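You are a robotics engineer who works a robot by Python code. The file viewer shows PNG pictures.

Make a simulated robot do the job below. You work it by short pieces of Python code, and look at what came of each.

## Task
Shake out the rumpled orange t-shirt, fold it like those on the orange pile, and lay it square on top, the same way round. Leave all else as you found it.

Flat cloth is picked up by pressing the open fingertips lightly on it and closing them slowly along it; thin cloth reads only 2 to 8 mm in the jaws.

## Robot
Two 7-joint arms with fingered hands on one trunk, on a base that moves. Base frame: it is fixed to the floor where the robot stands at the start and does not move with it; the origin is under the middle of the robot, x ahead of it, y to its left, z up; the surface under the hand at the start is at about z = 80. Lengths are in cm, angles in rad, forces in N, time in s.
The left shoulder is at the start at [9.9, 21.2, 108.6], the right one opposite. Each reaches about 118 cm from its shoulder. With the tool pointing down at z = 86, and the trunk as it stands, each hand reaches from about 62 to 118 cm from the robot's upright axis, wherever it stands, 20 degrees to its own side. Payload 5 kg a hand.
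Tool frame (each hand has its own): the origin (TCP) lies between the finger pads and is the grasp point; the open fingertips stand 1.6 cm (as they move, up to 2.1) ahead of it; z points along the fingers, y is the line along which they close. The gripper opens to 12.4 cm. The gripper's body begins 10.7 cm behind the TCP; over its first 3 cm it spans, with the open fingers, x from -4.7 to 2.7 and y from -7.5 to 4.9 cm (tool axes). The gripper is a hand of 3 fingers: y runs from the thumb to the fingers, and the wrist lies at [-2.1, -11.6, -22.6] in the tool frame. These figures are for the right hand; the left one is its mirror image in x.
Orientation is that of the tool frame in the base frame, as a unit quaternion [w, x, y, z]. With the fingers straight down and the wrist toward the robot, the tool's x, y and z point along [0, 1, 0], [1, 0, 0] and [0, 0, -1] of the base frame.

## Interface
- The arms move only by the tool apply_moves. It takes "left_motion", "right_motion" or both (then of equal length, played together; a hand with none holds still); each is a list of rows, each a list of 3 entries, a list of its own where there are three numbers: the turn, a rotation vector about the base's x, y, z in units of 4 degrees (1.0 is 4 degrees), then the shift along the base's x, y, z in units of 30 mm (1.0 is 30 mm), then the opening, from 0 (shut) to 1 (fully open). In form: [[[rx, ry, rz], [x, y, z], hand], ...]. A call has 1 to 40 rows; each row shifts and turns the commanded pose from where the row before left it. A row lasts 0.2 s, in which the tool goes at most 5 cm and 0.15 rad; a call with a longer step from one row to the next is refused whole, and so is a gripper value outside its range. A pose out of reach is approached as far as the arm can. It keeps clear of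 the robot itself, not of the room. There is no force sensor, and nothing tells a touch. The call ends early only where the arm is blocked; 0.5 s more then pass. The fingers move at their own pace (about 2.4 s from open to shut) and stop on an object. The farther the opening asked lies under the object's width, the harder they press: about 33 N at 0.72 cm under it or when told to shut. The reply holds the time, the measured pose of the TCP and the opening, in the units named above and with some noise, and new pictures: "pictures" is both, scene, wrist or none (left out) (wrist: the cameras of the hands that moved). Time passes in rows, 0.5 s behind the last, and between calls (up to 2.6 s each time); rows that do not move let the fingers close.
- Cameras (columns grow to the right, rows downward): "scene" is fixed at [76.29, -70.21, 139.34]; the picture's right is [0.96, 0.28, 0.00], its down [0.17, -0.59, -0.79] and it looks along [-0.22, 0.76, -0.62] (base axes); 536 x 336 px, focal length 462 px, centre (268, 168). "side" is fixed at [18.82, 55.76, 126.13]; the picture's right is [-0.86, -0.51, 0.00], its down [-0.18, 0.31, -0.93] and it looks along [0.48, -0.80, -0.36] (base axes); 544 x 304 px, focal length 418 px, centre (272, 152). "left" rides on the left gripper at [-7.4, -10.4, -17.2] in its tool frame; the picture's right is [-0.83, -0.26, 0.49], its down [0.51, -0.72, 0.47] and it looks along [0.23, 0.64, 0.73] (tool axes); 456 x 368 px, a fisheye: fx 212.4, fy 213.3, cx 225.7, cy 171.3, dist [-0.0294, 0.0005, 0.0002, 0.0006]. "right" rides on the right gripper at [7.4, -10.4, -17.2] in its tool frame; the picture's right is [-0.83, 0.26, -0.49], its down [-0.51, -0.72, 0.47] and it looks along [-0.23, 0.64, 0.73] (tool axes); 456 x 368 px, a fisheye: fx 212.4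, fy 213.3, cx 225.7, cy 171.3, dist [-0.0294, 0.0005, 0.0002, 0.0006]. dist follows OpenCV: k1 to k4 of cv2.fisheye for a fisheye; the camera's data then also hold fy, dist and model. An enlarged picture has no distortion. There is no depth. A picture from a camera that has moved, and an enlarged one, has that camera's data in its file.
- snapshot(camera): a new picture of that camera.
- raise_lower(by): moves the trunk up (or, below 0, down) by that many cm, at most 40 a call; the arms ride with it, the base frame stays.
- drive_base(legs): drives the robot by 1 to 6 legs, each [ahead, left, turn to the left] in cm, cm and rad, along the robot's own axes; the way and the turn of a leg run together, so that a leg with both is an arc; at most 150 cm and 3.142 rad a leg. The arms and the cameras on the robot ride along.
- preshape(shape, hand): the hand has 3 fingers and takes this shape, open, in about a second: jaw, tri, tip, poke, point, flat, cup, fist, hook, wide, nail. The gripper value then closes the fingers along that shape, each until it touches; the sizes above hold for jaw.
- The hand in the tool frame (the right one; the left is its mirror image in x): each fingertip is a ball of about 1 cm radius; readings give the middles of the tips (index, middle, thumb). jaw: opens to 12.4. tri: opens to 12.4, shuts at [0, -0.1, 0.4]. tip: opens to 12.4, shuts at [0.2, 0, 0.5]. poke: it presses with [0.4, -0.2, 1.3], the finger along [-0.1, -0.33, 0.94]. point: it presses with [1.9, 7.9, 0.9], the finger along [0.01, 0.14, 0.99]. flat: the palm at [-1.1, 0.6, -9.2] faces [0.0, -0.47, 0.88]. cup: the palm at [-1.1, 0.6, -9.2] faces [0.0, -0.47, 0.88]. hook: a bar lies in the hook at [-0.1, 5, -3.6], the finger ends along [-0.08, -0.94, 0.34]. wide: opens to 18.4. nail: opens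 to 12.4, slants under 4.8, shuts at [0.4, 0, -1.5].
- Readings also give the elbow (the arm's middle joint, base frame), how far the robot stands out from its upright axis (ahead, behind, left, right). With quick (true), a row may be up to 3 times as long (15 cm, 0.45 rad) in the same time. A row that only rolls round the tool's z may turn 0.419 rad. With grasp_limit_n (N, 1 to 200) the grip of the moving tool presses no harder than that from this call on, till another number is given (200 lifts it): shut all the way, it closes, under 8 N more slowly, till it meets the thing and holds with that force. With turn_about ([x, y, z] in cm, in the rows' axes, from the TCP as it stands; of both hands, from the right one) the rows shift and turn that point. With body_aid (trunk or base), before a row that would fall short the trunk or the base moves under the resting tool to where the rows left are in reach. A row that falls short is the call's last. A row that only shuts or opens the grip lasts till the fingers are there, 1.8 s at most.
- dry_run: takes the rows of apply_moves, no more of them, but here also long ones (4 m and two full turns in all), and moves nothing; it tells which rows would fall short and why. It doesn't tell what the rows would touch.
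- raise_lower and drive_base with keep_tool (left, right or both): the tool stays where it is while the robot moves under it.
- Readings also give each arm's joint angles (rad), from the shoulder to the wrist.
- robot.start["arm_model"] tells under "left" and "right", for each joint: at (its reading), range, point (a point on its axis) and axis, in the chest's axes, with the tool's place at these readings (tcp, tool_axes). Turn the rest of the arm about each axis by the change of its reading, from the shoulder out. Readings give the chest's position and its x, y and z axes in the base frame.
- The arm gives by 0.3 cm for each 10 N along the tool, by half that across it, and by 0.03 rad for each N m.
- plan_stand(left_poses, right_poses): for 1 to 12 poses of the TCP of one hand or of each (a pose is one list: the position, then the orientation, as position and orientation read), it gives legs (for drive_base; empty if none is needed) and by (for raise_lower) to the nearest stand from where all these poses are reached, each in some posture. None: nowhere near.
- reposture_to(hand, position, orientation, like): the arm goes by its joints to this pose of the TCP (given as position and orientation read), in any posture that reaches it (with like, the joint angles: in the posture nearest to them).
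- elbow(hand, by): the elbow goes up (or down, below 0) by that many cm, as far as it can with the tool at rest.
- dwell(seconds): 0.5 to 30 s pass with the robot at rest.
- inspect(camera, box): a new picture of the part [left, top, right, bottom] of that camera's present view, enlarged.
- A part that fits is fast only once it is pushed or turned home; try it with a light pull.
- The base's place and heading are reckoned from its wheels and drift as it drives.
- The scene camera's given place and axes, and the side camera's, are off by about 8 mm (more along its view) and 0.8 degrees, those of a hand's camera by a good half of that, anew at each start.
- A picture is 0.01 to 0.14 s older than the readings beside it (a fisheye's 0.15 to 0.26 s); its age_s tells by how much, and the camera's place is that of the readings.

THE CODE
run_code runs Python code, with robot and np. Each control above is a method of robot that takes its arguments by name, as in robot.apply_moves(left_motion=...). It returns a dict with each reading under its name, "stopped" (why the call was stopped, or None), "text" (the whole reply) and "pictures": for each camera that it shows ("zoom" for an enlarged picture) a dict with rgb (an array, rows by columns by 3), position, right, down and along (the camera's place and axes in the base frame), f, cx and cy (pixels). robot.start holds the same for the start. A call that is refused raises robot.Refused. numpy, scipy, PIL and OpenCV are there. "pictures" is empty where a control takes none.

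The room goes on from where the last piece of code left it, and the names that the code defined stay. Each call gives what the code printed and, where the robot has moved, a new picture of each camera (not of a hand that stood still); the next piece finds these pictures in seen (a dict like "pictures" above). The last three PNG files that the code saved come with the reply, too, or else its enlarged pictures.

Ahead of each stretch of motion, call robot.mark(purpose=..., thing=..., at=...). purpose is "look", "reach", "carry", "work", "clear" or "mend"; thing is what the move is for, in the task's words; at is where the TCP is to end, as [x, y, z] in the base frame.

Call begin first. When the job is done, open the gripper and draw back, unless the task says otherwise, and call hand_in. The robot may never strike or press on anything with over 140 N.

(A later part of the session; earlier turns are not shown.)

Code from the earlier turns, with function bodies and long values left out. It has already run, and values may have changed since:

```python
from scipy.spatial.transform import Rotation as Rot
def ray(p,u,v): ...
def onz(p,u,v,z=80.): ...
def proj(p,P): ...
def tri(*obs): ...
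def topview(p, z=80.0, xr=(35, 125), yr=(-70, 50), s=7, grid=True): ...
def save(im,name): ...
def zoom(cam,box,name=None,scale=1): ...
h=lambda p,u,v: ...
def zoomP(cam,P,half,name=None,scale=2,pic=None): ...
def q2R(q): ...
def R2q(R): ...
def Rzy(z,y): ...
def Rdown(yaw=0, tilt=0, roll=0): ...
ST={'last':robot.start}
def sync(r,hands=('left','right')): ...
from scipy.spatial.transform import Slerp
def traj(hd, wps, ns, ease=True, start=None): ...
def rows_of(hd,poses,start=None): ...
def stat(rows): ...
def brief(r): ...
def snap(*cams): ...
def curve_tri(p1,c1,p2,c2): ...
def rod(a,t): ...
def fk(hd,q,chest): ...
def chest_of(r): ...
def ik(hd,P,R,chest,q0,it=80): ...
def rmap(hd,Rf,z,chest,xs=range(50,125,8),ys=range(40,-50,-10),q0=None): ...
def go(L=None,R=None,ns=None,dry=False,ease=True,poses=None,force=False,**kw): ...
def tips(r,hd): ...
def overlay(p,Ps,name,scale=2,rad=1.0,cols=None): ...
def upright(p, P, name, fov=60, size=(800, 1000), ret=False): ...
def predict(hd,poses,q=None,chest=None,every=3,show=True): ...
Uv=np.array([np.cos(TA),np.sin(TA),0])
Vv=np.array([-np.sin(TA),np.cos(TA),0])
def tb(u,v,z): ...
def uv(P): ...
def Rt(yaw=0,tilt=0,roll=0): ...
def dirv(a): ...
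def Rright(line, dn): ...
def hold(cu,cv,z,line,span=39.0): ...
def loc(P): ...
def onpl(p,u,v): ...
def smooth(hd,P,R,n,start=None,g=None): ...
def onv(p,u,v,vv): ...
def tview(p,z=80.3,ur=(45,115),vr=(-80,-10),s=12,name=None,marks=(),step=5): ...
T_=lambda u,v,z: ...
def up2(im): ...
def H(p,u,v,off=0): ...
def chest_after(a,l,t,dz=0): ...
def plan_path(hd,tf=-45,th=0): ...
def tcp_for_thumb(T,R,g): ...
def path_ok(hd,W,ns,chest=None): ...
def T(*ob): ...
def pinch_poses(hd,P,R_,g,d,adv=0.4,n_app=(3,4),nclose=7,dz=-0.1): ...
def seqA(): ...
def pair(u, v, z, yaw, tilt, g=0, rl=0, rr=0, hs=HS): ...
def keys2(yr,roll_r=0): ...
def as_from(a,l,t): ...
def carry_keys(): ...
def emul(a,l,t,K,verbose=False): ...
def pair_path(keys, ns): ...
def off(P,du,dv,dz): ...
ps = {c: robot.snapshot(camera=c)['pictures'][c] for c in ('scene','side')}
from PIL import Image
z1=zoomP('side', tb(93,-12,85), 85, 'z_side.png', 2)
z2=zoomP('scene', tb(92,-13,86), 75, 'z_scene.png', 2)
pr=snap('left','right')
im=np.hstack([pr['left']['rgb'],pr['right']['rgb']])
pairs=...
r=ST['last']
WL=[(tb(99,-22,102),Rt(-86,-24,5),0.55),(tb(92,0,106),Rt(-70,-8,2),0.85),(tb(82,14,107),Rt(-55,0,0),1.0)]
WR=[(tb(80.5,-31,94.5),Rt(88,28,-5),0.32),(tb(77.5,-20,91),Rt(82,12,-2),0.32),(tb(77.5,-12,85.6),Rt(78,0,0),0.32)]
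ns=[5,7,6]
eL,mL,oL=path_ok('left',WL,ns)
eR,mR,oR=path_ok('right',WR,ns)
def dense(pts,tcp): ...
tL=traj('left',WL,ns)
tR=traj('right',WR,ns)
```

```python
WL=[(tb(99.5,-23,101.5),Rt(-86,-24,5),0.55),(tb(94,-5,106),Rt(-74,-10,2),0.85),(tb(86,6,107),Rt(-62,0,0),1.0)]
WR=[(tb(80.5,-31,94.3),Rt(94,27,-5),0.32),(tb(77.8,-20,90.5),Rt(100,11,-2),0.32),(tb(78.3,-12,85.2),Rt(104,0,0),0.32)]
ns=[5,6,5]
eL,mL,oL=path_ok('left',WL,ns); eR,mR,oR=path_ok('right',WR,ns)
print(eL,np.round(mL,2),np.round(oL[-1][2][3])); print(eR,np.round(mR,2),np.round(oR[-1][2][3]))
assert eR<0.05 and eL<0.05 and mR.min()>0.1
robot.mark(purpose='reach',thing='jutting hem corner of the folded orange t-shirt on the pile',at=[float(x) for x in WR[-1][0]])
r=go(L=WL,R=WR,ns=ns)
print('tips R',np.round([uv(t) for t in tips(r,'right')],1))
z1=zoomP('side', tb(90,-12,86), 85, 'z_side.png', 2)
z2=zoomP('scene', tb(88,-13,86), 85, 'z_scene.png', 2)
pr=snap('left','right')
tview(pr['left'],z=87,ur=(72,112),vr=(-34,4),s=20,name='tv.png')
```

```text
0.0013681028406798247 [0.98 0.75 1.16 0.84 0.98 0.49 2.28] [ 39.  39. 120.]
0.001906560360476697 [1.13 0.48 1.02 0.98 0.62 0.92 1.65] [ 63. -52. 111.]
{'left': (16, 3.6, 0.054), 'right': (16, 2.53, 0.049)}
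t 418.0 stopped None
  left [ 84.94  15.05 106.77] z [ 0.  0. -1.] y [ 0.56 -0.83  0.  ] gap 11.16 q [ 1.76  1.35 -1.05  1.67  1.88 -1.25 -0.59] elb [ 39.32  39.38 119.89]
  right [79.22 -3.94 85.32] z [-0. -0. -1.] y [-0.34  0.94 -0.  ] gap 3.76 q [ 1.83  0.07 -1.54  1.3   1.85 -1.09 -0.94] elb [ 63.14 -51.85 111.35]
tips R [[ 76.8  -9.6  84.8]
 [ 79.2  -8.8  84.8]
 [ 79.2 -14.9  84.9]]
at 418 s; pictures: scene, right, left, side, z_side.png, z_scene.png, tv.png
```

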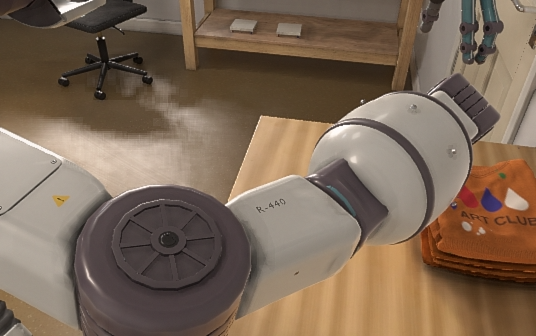

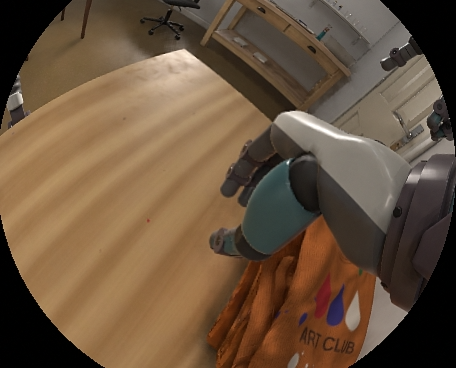

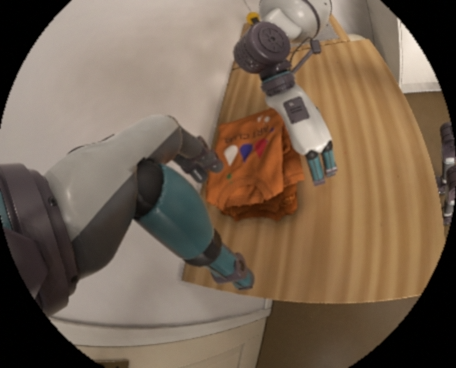

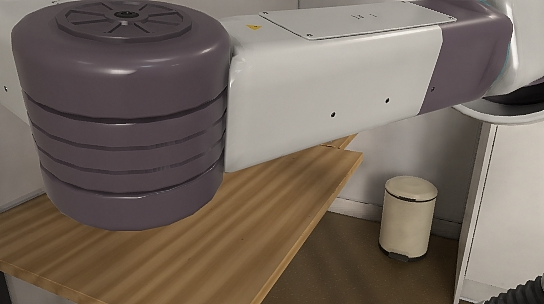

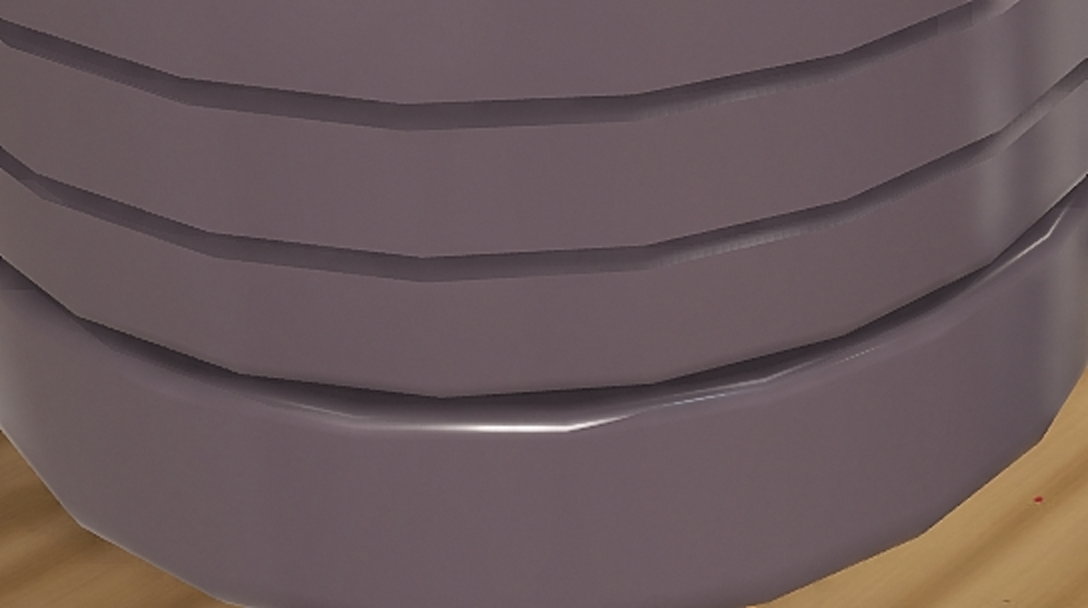

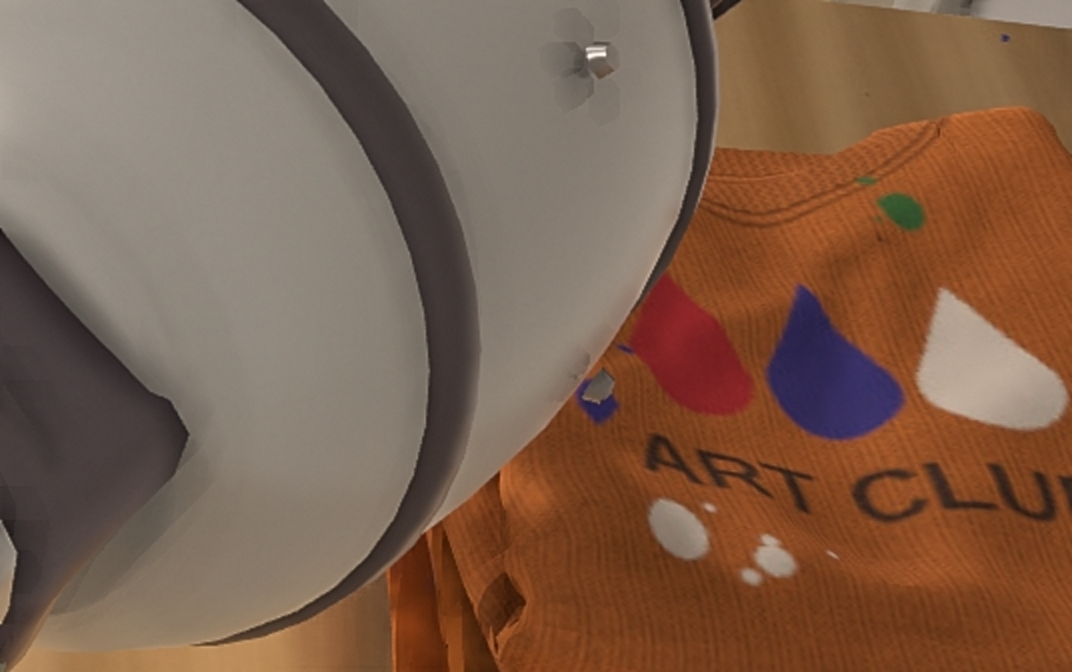

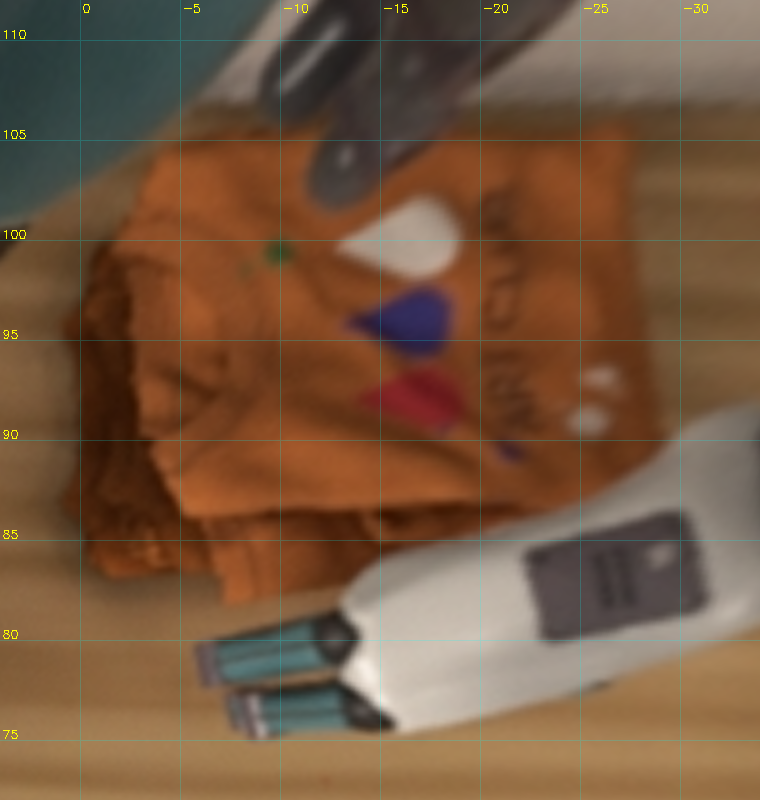

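```python
b0=zoomP('left', tb(90,-10,86), 62, 'before.png', 2)
W=[(tb(81.5,-11.6,85.8),None,None),(tb(84.8,-11.2,86.8),None,None)]
robot.mark(purpose='work',thing='tuck the hem corner of the folded orange t-shirt square with the pile',at=[float(x) for x in W[-1][0]])
r=go(R=W,ns=[4,6])
print('tips R',np.round([uv(t) for t in tips(r,'right')],1))
b1=zoomP('left', tb(90,-10,86), 62, 'after.png', 2)
pr=snap('left','right')
tview(pr['left'],z=87,ur=(72,112),vr=(-34,4),s=20,name='tv.png')
```

```text
{'right': (10, 1.08, 0.0)}
t 420.9 stopped None
  left [ 85.09  14.94 106.74] z [ 0.  0. -1.] y [ 0.56 -0.83  0.  ] gap 12.31 q [ 1.76  1.35 -1.05  1.67  1.88 -1.25 -0.59] elb [ 39.05  39.18 119.94]
  right [85.63 -2.37 86.82] z [-0. -0. -1.] y [-0.34  0.94 -0.  ] gap 3.94 q [ 1.85 -0.04 -1.5   1.03  1.9  -1.19 -1.08] elb [ 63.34 -46.76 112.07]
tips R [[ 83.4  -8.7  86.3]
 [ 85.7  -7.9  86.3]
 [ 85.7 -14.   86.5]]
at 421 s; pictures: scene, right, left, side, before.png, after.png, tv.png
```

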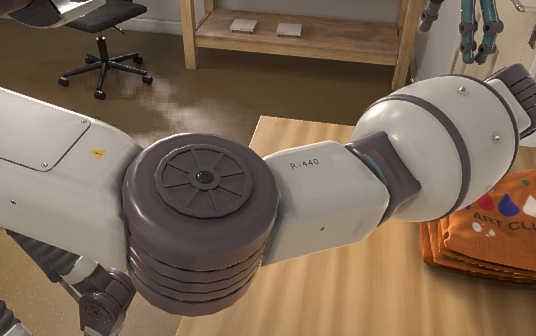

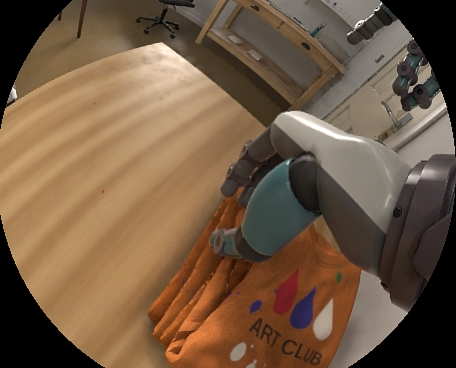

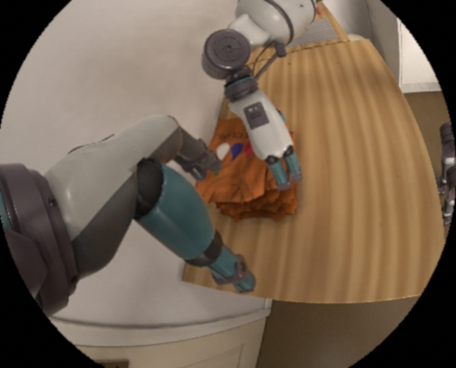

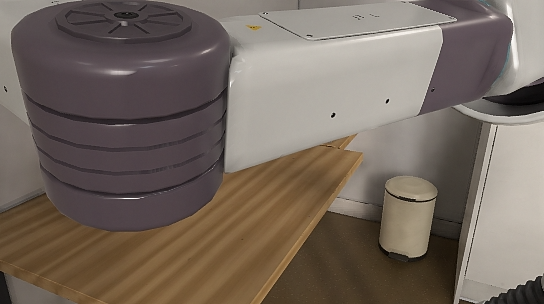

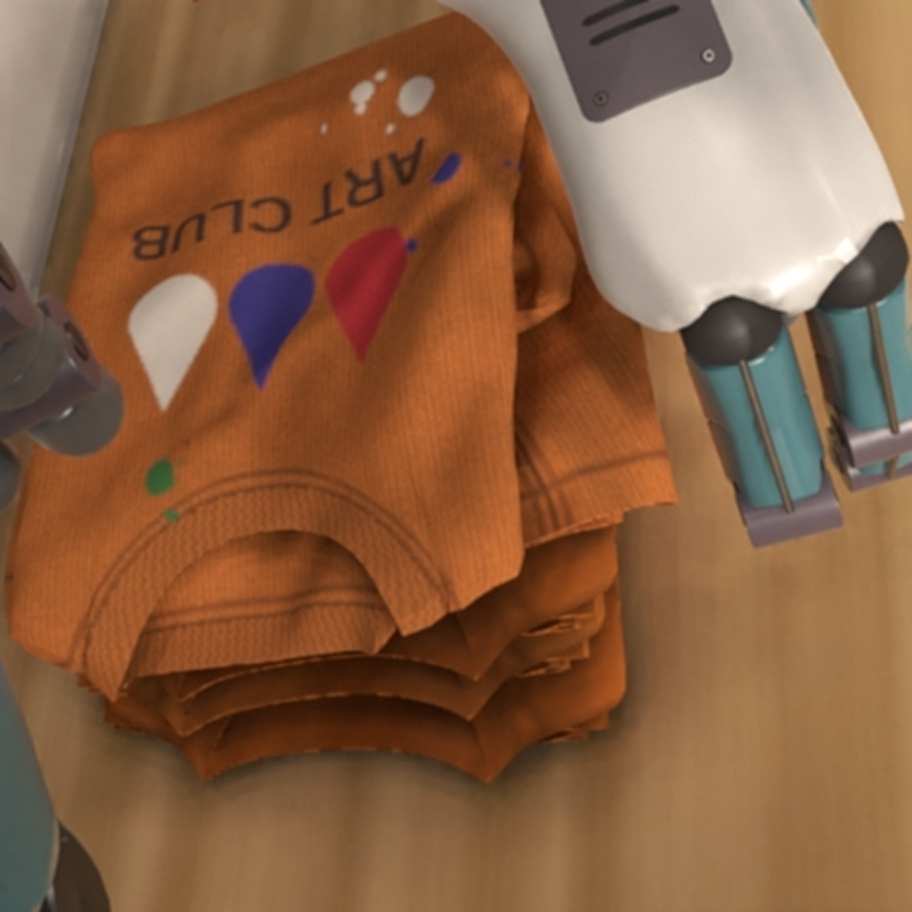

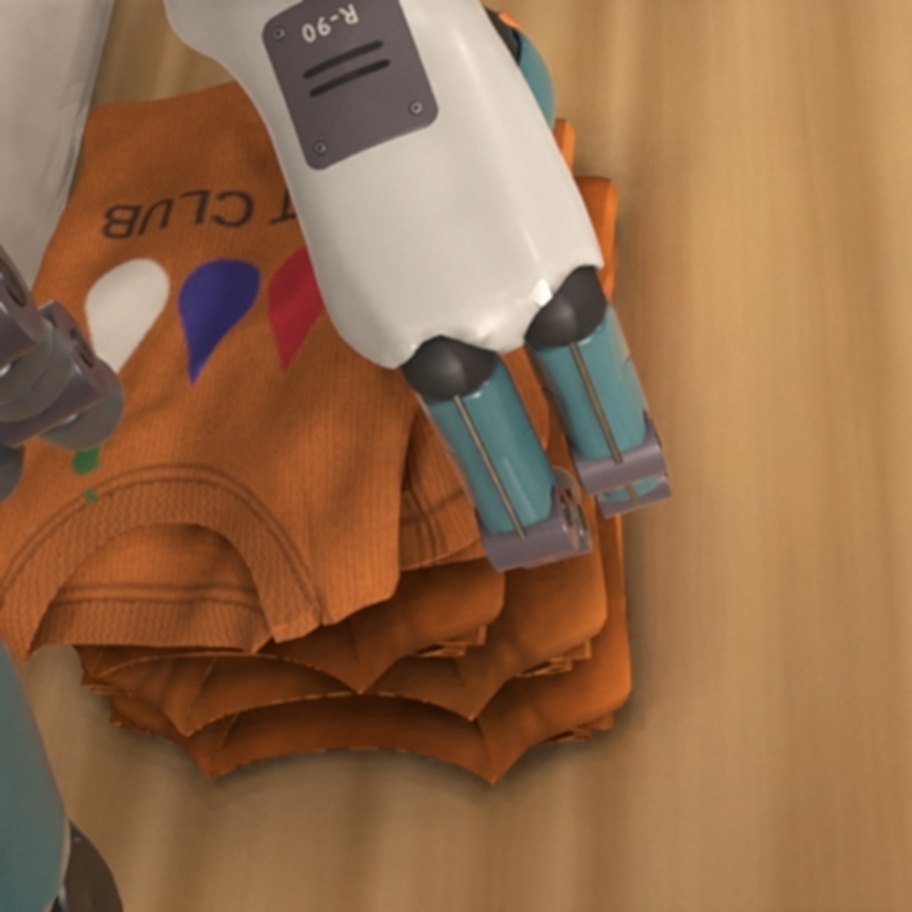

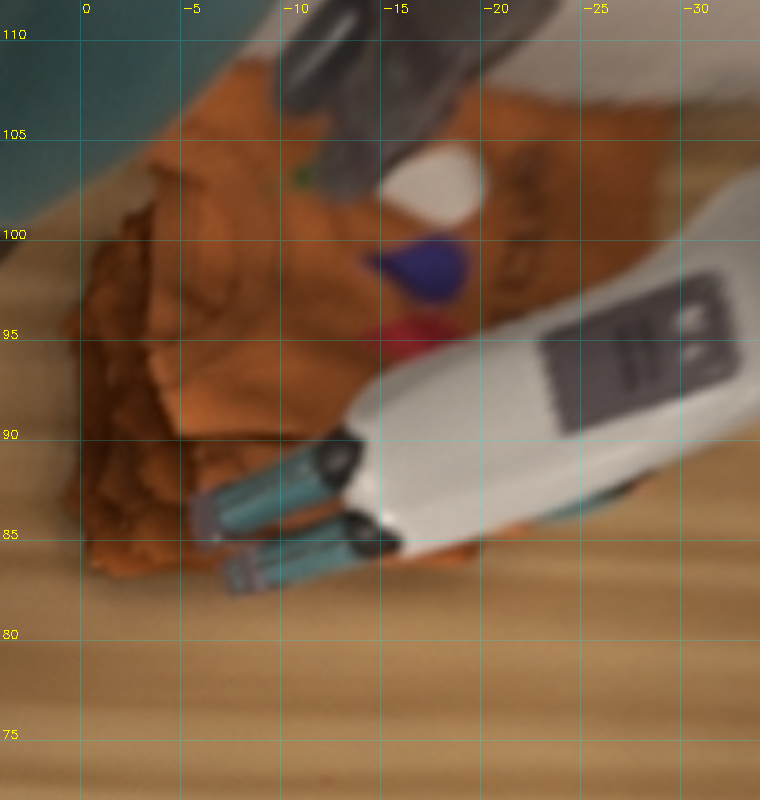

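```python
zr=zoomP('right', tb(89,-18,85), 95, 'zr.png', 2)
zs=zoomP('scene', tb(93,-20,84), 75, 'zs.png', 2)
for k,(a,b,z) in {'pile3 near peak':((475,680),(360,692),84.8),'pile2 near peak':((470,718),(472,718),83),'pile1 near peak':((488,780),(493,782),81),'mine near shoulder':((520,572),(395,595),87.3),'mine far peak':((118,700),(25,660),86.9),'blue tip':((260,388),(193,385),88.5),'B':((140,258),(108,236),88.5),'far fold corner':((97,135),(90,107),88)}.items():
    print(k,np.round(uv(onz(*H(b0,*a),z)),1),np.round(uv(onz(*H(b1,*b),z)),1))
```

```text
pile3 near peak [88.  -2.7 84.8] [91.9 -2.4 84.8]
pile2 near peak [88.7 -2.1 83. ] [88.9 -2.1 83. ]
pile1 near peak [88.6 -0.7 81. ] [88.7 -0.7 81. ]
mine near shoulder [85.9 -5.  87.3] [90.  -4.6 87.3]
mine far peak [99.3 -1.4 86.9] [103.8  -3.   86.9]
blue tip [ 94.7 -11.9  88.5] [ 97.7 -12.5  88.5]
B [100.8 -18.6  88.5] [102.9 -20.2  88.5]
far fold corner [104.6 -26.3  88. ] [105.8 -28.2  88. ]
at 421 s; pictures: zr.png, zs.png
```

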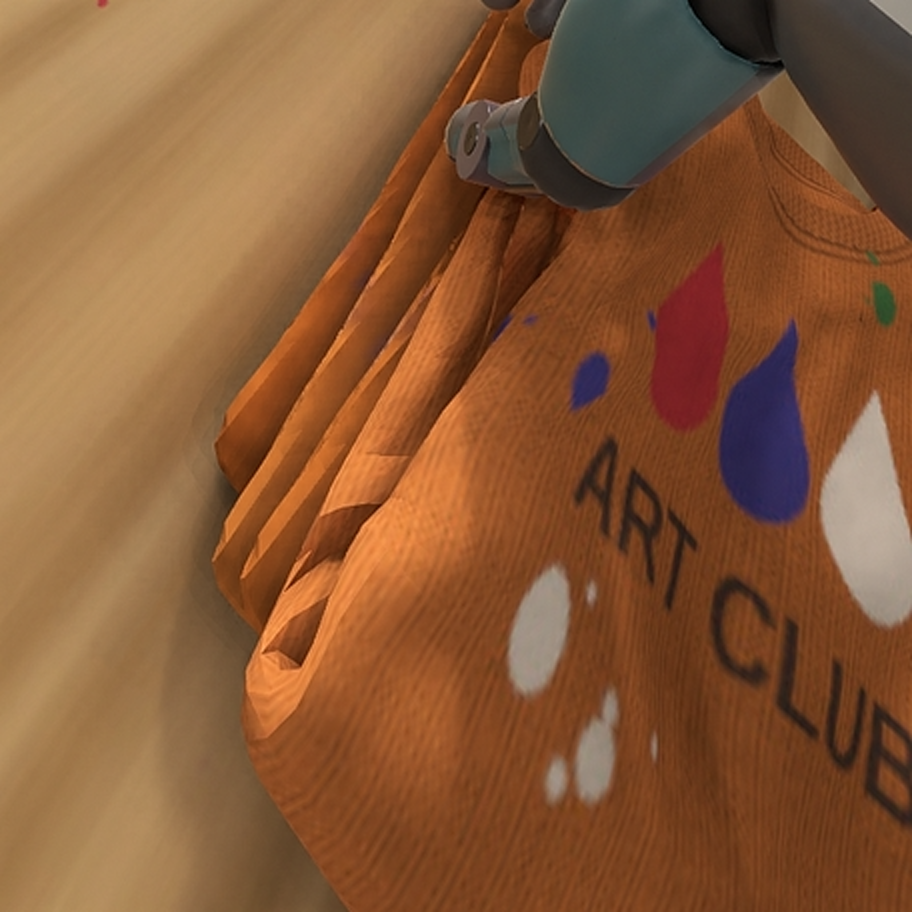

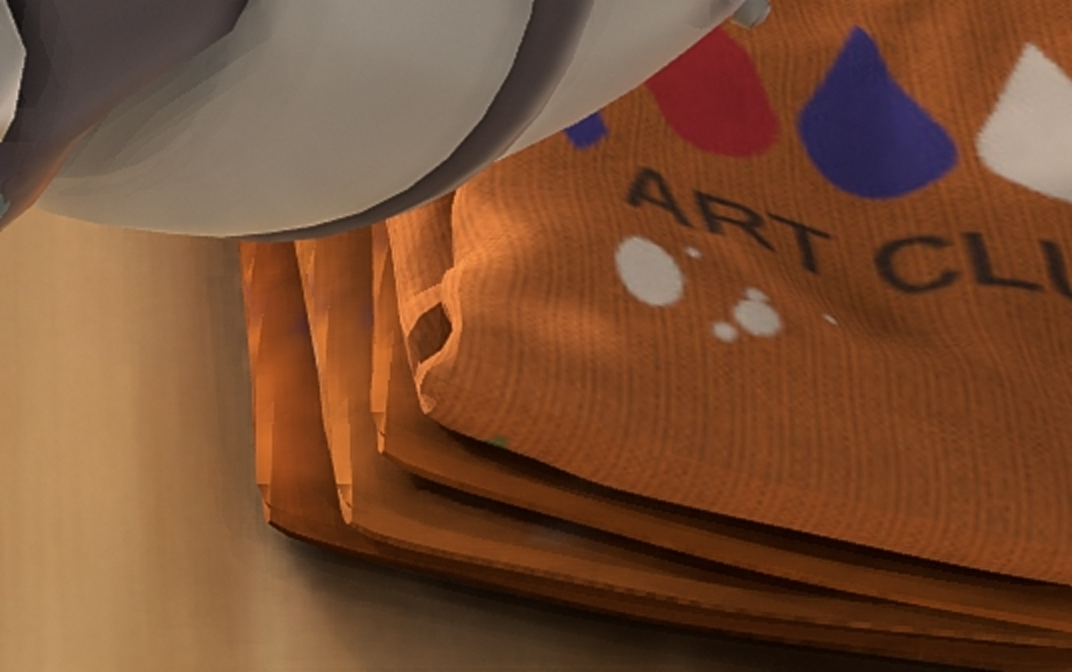

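```python
zr2=zoomP('right', tb(86.5,-11,86), 38, 'zr.png', 2)
zl2=zoomP('left', tb(104,-12,84), 55, 'zl.png', 2)
zl3=zoomP('left', tb(88,-7,85.5), 32, 'zl3.png', 2)
```

```text
at 421 s; pictures: zr.png, zl.png, zl3.png
```

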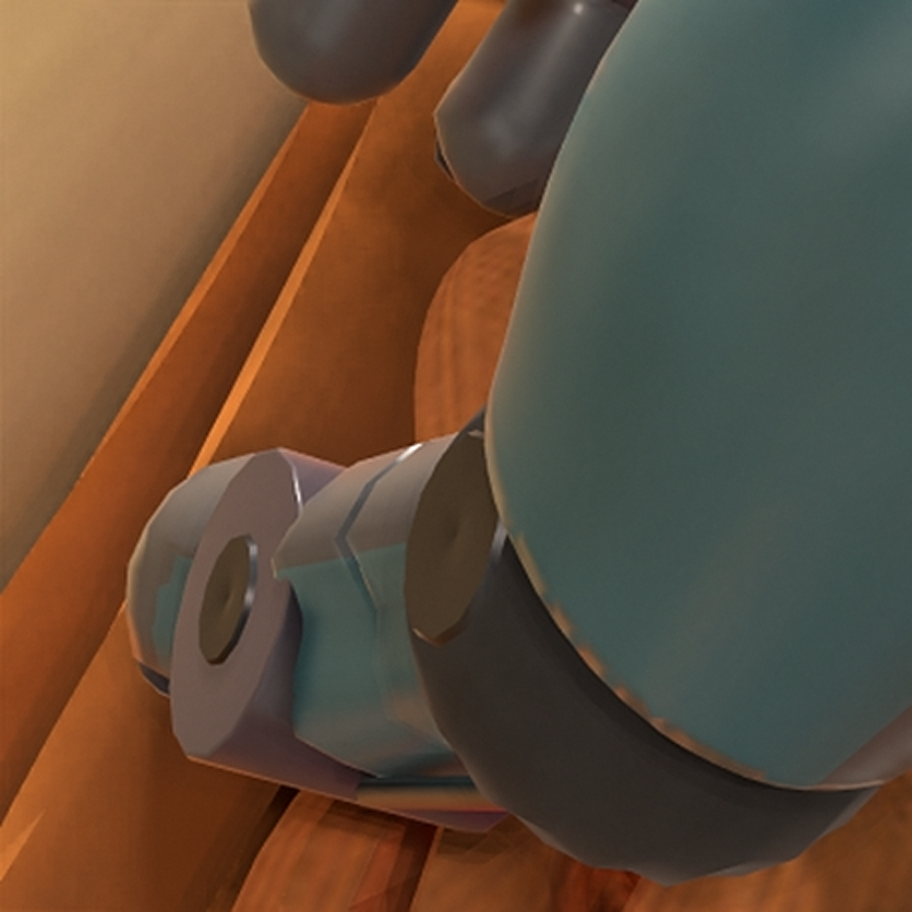

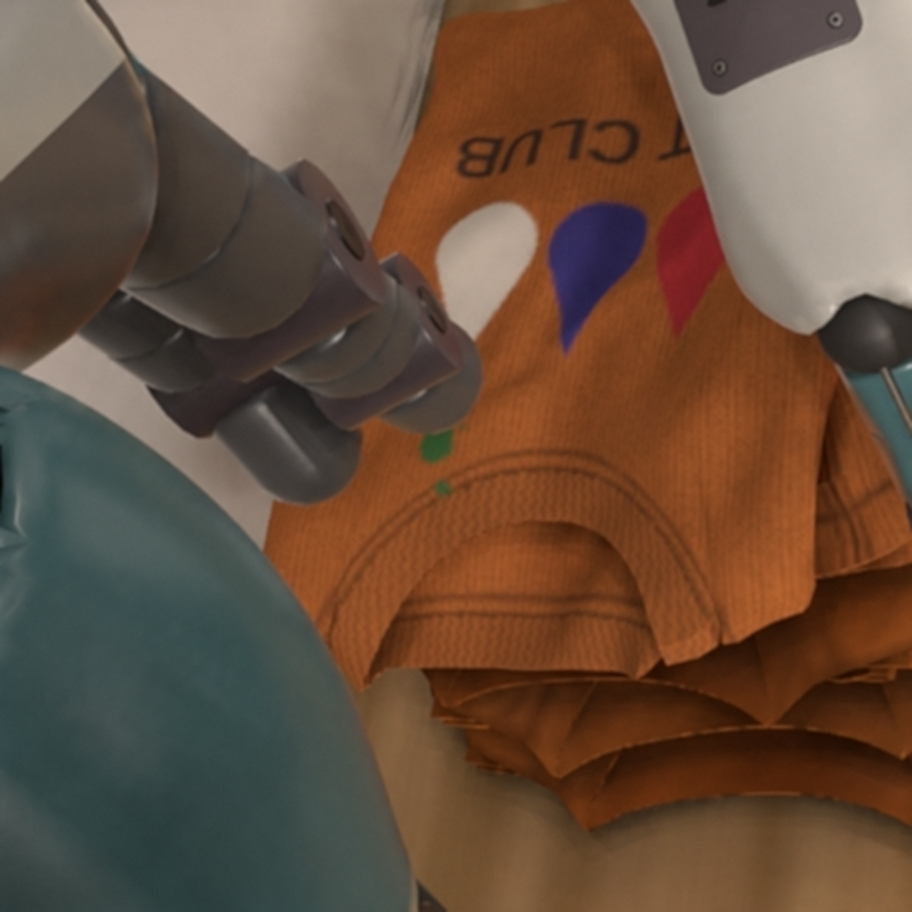

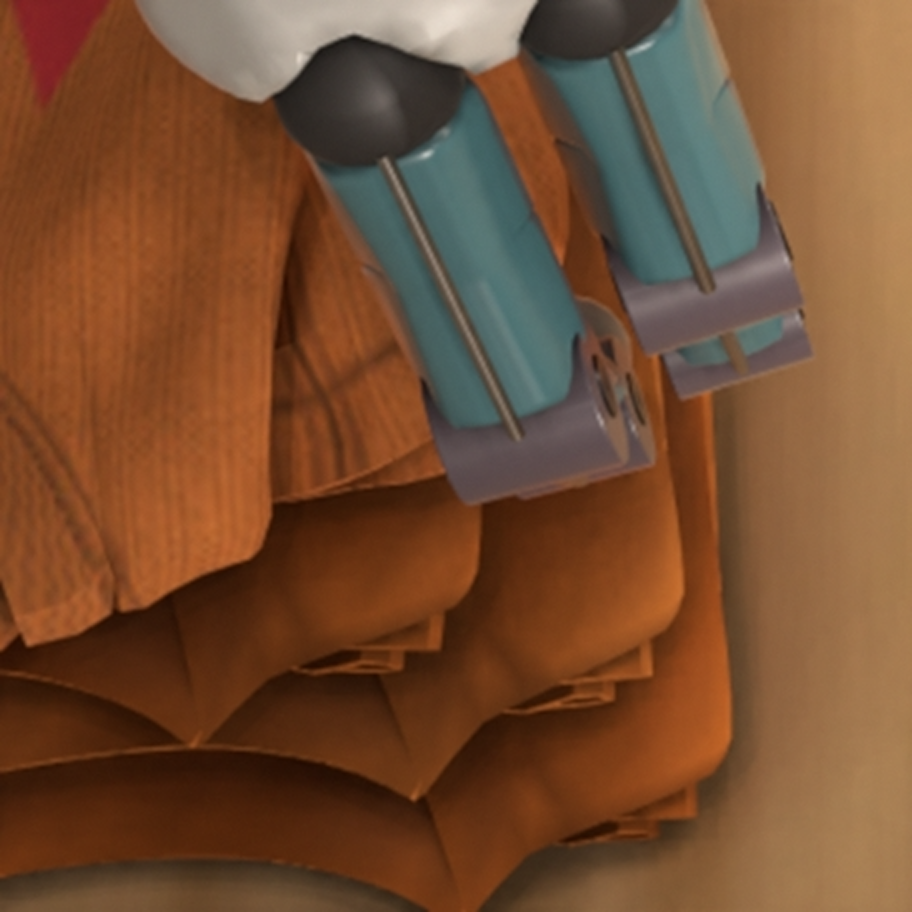

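```python
sc=ps['scene']
print('floor/wall',[np.round(uv(onz(*H(sc,*a),0)),1) for a in [(822,150),(832,210),(840,260)]])
pl=pr['left']
tview(pl,z=80,ur=(95,125),vr=(-45,25),s=14,name='tv.png')
zl4=zoomP('left', tb(110,5,82), 70, 'zl4.png', 2)
print('pile3 near shoulder',np.round(uv(onz(*H(zl3,478,590),85)),1),'pile2',np.round(uv(onz(*H(zl3,682,610),83.1)),1),'pile1',np.round(uv(onz(*H(zl3,730,755),81.2)),1))
print('pile3 far peak',np.round(uv(onz(*H(zl2,450,708),84.6)),1),'pile2',np.round(uv(onz(*H(zl2,557,775),82.7)),1),'pile1',np.round(uv(onz(*H(zl2,590,828),80.8)),1))
print('pile3 near peak',np.round(uv(onz(*H(zl3,198,742),84.6)),1),'pile2',np.round(uv(onz(*H(zl3,417,797),82.7)),1),'pile1',np.round(uv(onz(*H(zl3,465,915),80.8)),1))
print('fold corners',[np.round(uv(onz(*H(zs,*a),z)),1) for a,z in [((270,522),80.5),((348,522),82.4),((385,452),84.3),((428,412),87.5)]])
print('fold edge mid',[np.round(uv(onz(*H(zs,*a),z)),1) for a,z in [((1000,655),80.3),((1000,632),82.4),((1000,612),84.3),((1000,572),87)]])
print('mine far edge',[np.round(uv(onz(*H(zl2,*a),88.5)),1) for a in [(440,20),(415,130),(375,235),(270,520)]])
```

```text
floor/wall [array([111.3, 211.5,   0. ]), array([111.9, 172.3,   0. ]), array([112.3, 145.1,   0. ])]
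pile3 near shoulder [87.4 -4.8 85. ] pile2 [84.8 -5.1 83.1] pile1 [84.5 -3.4 81.2]
pile3 far peak [102.2  -3.2  84.6] pile2 [99.3 -1.7 82.7] pile1 [99.  -0.7 80.8]
pile3 near peak [92.  -2.6 84.6] pile2 [89.  -2.3 82.7] pile1 [88.7 -0.9 80.8]
fold corners [array([ 84.8, -23.9,  80.5]), array([ 86. , -25.3,  82.4]), array([ 86.4, -24.8,  84.3]), array([ 86.3, -26.6,  87.5])]
fold edge mid [array([100.4, -24.7,  80.3]), array([ 99.4, -25.9,  82.4]), array([ 98.5, -27.1,  84.3]), array([ 97.3, -28.5,  87. ])]
mine far edge [array([105.4, -27.6,  88.5]), array([105.3, -22.6,  88.5]), array([106. , -18.4,  88.5]), array([107.4,  -8. ,  88.5])]
at 421 s; pictures: tv.png, zl4.png
```

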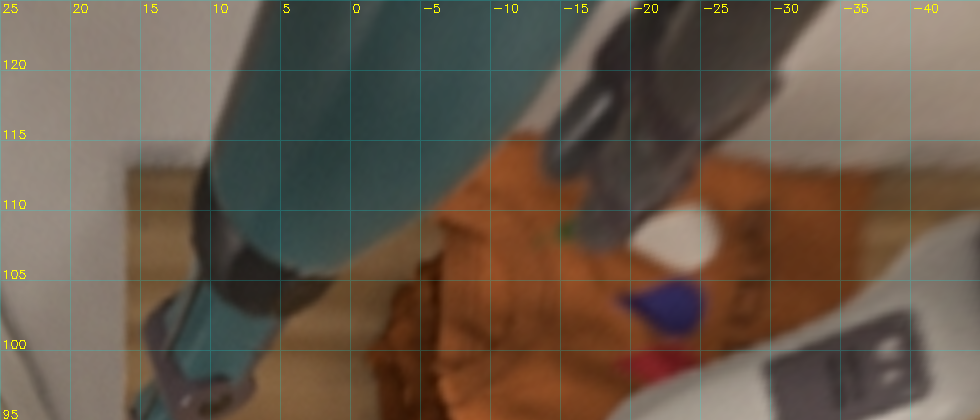

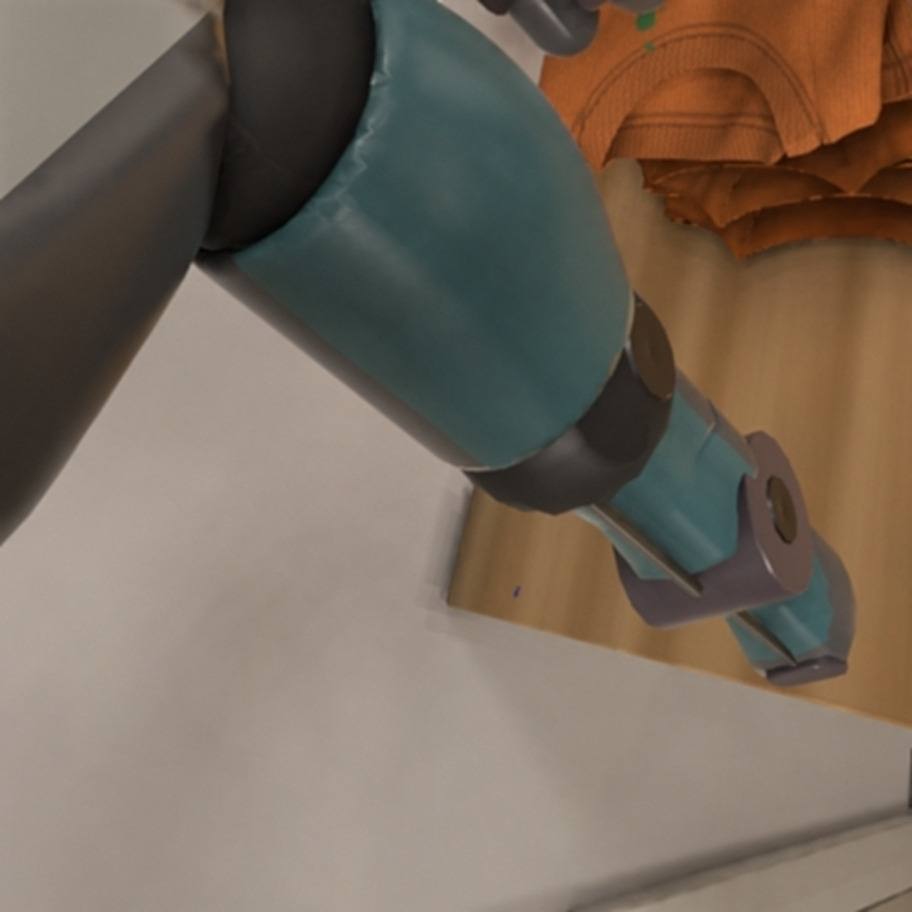

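```python
robot.mark(purpose='mend',thing="the pile's top shirt, pushed askew, with the folded t-shirt on it",at=[float(x) for x in tb(105,-5,93)])
r=robot.preshape(shape='tip',hand='left'); ST['last']=r
print(r['left_fingertips'], r['left_finger_gap'], r['left_shape'])
```

```text
[[-0.04, 7.1, 0.31], [1.27, -0.46, -5.07], [-0.12, -7.21, 0.26]] 11.71 tip
at 422 s; pictures: scene, side
```

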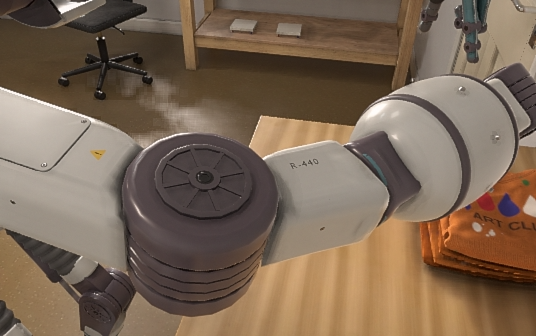

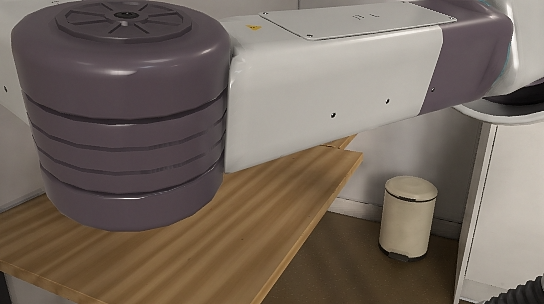

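```python
Rp=Rot.from_rotvec(-np.radians(10)*Vv)*Rt(-62,-8,0)
def tdir(d): return np.round([d@Uv,d@Vv,d[2]],2)
print('x',tdir(Rp.apply([1,0,0])),'y',tdir(Rp.apply([0,1,0])),'z',tdir(Rp.apply([0,0,1])))
IDX=np.array([-0.04,7.1,0.31])
def tcp_for(u,v,z): return tb(u,v,z)-Rp.apply(IDX)
P=tcp_for(109.4,-11.5,85.0)
for k,q in {'thumb':[-0.12,-7.21,0.26],'mid tip':[1.27,-0.46,-5.07],'mid knuckle':[1.5,3,-4],'palm corner':[4.7,4.9,-10.7],'wrist':[2.1,-11.6,-22.6]}.items(): print(k,np.round(uv(P+Rp.apply(q)),1))
WL=[(tb(92,3,104.5),Rt(-62,-2,0),1.0),(tcp_for(105.5,-9.5,97),None,1.0),(tcp_for(108.8,-11.3,91.5),Rp,1.0)]
WL[1]=(WL[1][0],Slerp([0,1],Rot.concatenate([WL[0][1],Rp]))(0.6),1.0)
WR=[(tb(79,-12.5,87.3),Rt(102,0,0),0.32),(tb(74.5,-22,96),Rt(80,0,0),0.6),(tb(71,-33,102),Rt(55,0,0),1.0)]
ns=[5,6,6]
eL,mL,oL=path_ok('left',WL,ns); eR,mR,oR=path_ok('right',WR,ns)
print(eL,np.round(mL,2),np.round(uv(oL[-1][2][3])),np.round(uv(oL[-1][2][5]))); print(eR,np.round(mR,2),np.round(oR[-1][2][3]))
tL=traj('left',WL,ns); tR=traj('right',WR,ns)
print('gap',min(np.linalg.norm(dense(oL[i][2][3:],tL[i][0])[:,None]-dense(oR[i][2][3:],tR[i][0])[None],axis=2).min() for i in range(len(tL))))
print(go(L=WL+[(tcp_for(109.4,-11.5,85),None,None),(tcp_for(104.5,-9,85),None,None)],R=WR+[(None,None,None)]*2,ns=ns+[5,5],dry=True))
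```

```text
x [0.87 0.47 0.15] y [ 0.48 -0.87 -0.06] z [ 0.11  0.12 -0.99]
thumb [102.4   1.   85.8]
mid tip [106.3  -4.9  90.9]
mid knuckle [108.3  -7.7  89.7]
palm corner [111.3  -8.7  96.7]
wrist [ 99.8   3.  109. ]
0.0018211616524435917 [1.17 1.23 1.4  0.85 0.99 0.72 2.31] [ 58.  21. 113.] [ 99.   3. 115.]
0.001555385562189532 [0.84 0.37 0.98 0.49 0.97 0.84 1.94] [ 53. -78. 124.]
gap 22.843139787106086
{'left': (27, 2.65, 0.016), 'right': (27, 2.83, 0.073)}
every row is in reach
True
at 422 s; pictures: scene, side
```

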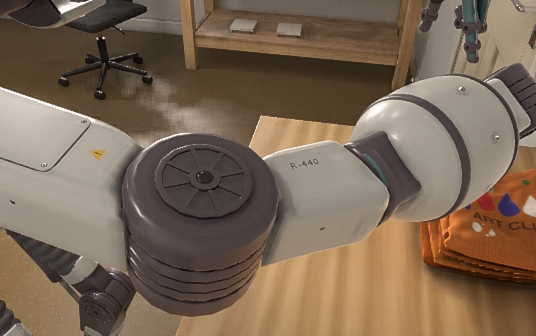

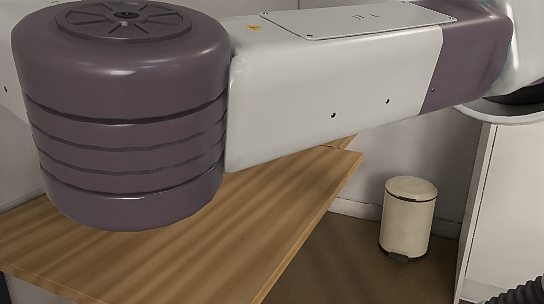

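```python
robot.mark(purpose='mend',thing="the pile's top shirt, pushed askew, with the folded t-shirt on it",at=[float(x) for x in WL[-1][0]])
r=go(L=WL,R=WR,ns=ns)
print('tips L',np.round([uv(t) for t in tips(r,'left')],1))
c1=zoomP('left', tb(99,-12,86), 105, 'zl.png', 2)
c2=zoomP('right', tb(97,-13,86), 62, 'zr.png', 2)
c3=zoomP('scene', tb(93,-15,85), 80, 'zs.png', 2)
```

```text
{'left': (17, 2.65, 0.016), 'right': (17, 2.83, 0.073)}
t 426.2 stopped None
  left [105.26   5.77  92.05] z [ 0.09  0.13 -0.99] y [ 0.57 -0.82 -0.06] gap 12.38 q [ 1.76  0.89 -1.19  1.2   1.58 -1.07 -0.7 ] elb [ 56.28  26.51 113.81]
  right [ 74.27 -25.53 101.81] z [-0.   -0.01 -1.  ] y [ 0.48  0.87 -0.01] gap 11.75 q [ 2.12  0.65 -1.59  2.02  1.47 -0.94  0.24] elb [ 53.43 -77.2  124.63]
tips L [[108.8 -11.3  91.3]
 [105.7  -4.8  97.9]
 [101.7   1.3  92.3]]
at 426 s; pictures: scene, right, left, side, zl.png, zr.png, zs.png
```

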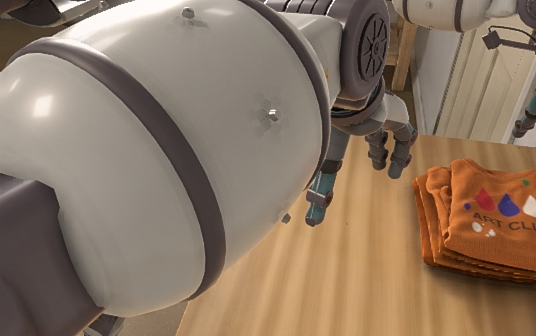

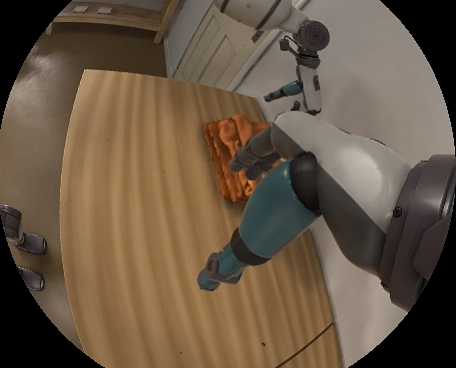

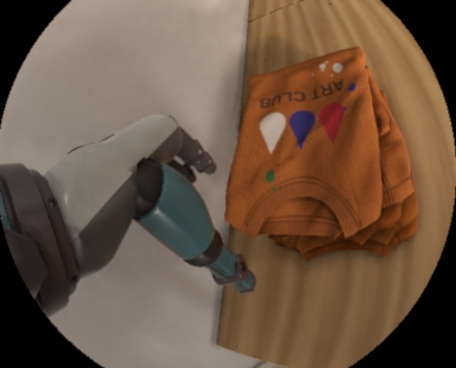

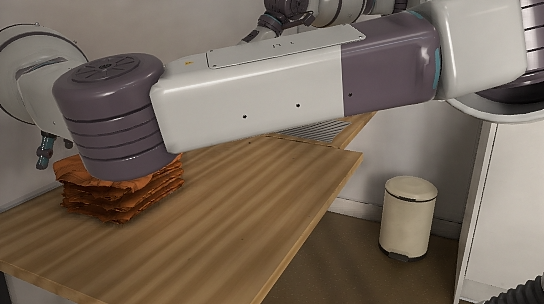

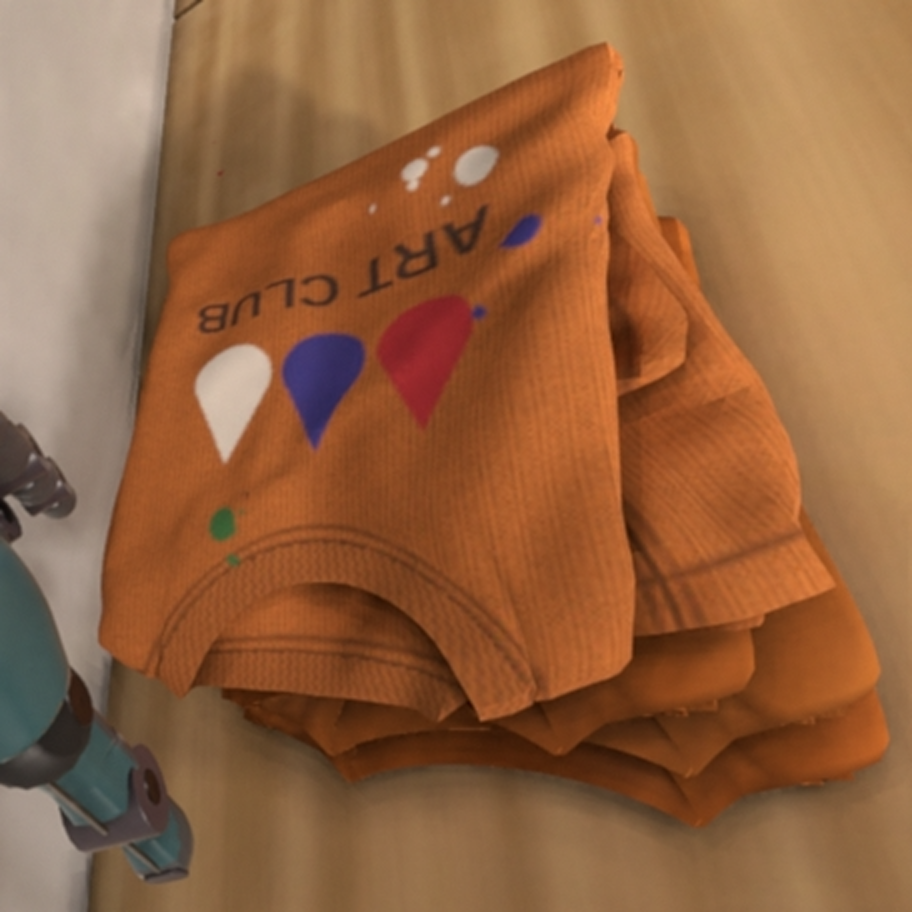

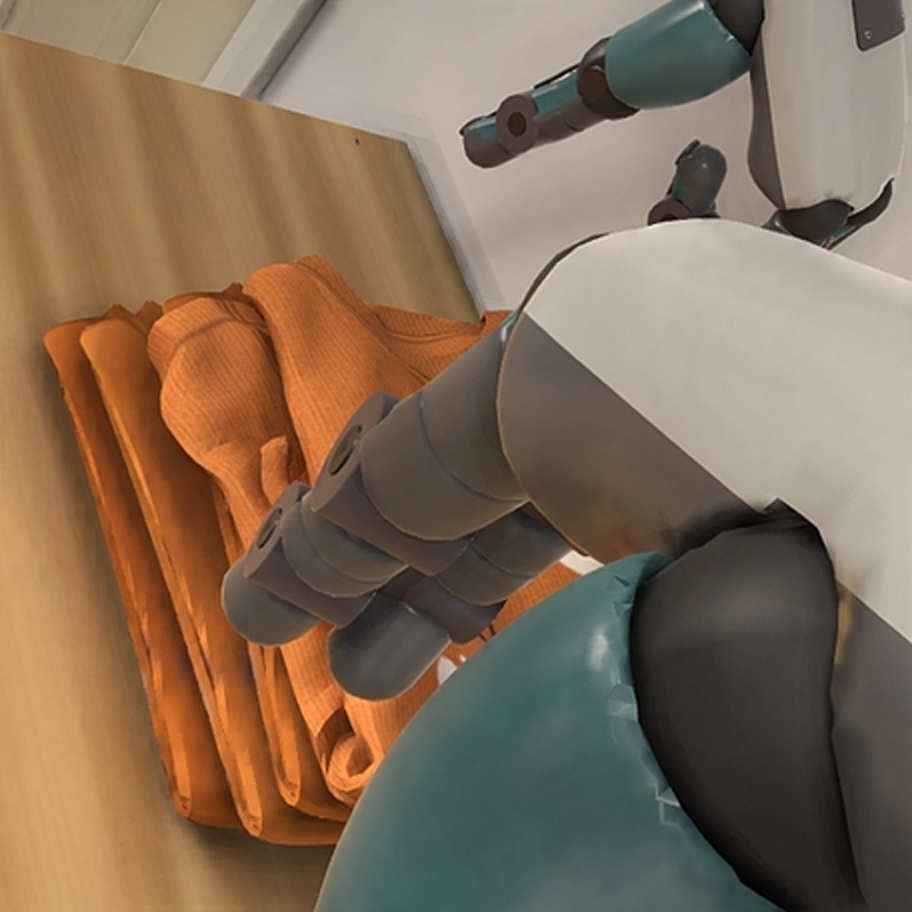

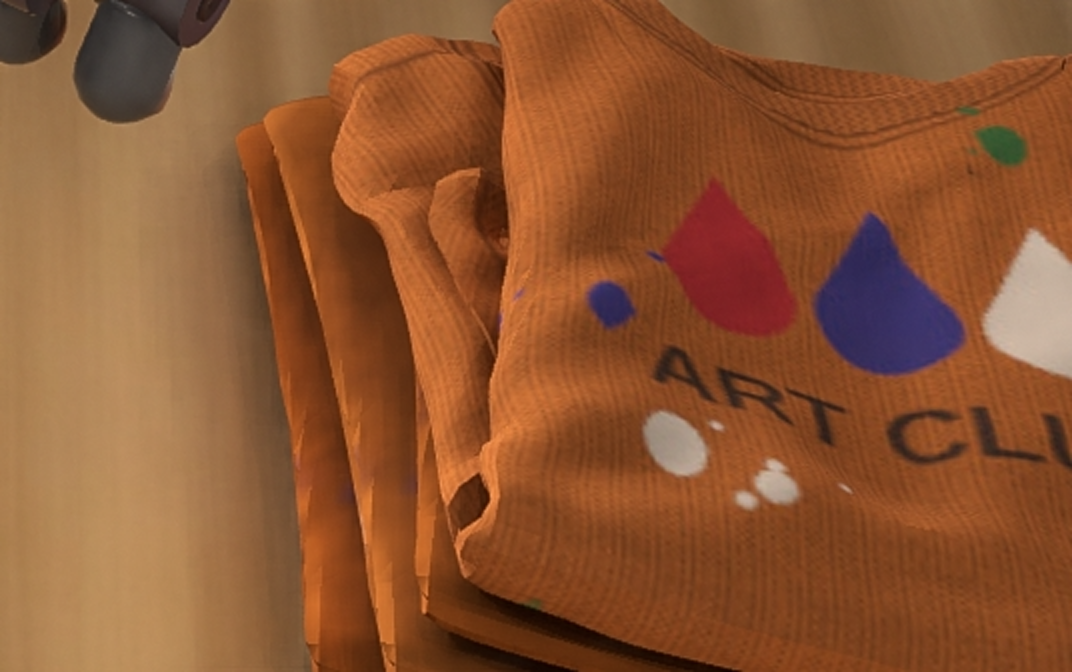

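```python
for k,(a,b) in {'near shoulder':((630,668),(497,25)),'hem corner':((835,585),(335,75)),'green':((222,522),(1000,145)),'blue tip':((316,450),(870,213)),'red tip':((423,432),(714,178)),'blue dot':((522,232),(610,303)),'near fold corner':((608,45),(465,570)),'far collar':((155,678),(1065,60)),'pile2 shoulder':((878,675),(270,112)),'pile1 shoulder':((887,750),(238,135))}.items(): print(k,T(H(c1,*a),H(c3,*b)))
print('far edge',[np.round(uv(onz(*H(c1,*a),88.3)),1) for a in [(170,243),(155,340),(128,460),(105,570),(100,640)]])
print('wall',[np.round(uv(onz(*H(c1,*a),80)),1) for a in [(175,30),(165,200),(108,700),(88,890)]])
print('pile3 near shoulder',np.round(uv(onz(*H(c1,752,685),85)),1),'peak',np.round(uv(onz(*H(c1,557,752),84.6)),1),'pile2 peak',np.round(uv(onz(*H(c1,690,775),82.7)),1),'pile1 peak',np.round(uv(onz(*H(c1,697,825),80.8)),1))
tview(seen['left'],z=88,ur=(78,114),vr=(-34,4),s=20,name='tv.png')
```

```text
near shoulder (array([90.1, -4.5, 86.6]), [0.23, 0.23])
hem corner (array([85.7, -6.8, 85.9]), [0.26, 0.26])
green (array([101.5,  -9.8,  88.5]), [0.34, 0.34])
blue tip (array([ 97.9, -12.5,  87.9]), [0.29, 0.29])
red tip (array([ 94.2, -12.2,  88.2]), [0.3, 0.3])
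blue dot (array([ 90.5, -18.6,  89.1]), [0.29, 0.29])
near fold corner (array([ 86.7, -26.9,  87.9]), [0.45, 0.45])
far collar (array([105. ,  -3.8,  87.1]), [0.35, 0.35])
pile2 shoulder (array([84.7, -4.9, 82.9]), [0.29, 0.29])
pile1 shoulder (array([84.4, -3.2, 80.6]), [0.31, 0.31])
far edge [array([105.6, -27.1,  88.3]), array([106.1, -20.7,  88.3]), array([107.1, -13.9,  88.3]), array([107.8,  -8.4,  88.3]), array([107.7,  -5.2,  88.3])]
wall [array([112.4, -65.7,  80. ]), array([111.9, -42.7,  80. ]), array([113.1,  -3.2,  80. ]), array([113.2,   6.4,  80. ])]
pile3 near shoulder [87.8 -4.4 85. ] peak [92.3 -2.3 84.6] pile2 peak [89.2 -2.  82.7] pile1 peak [89.1 -0.6 80.8]
at 426 s; pictures: tv.png
```

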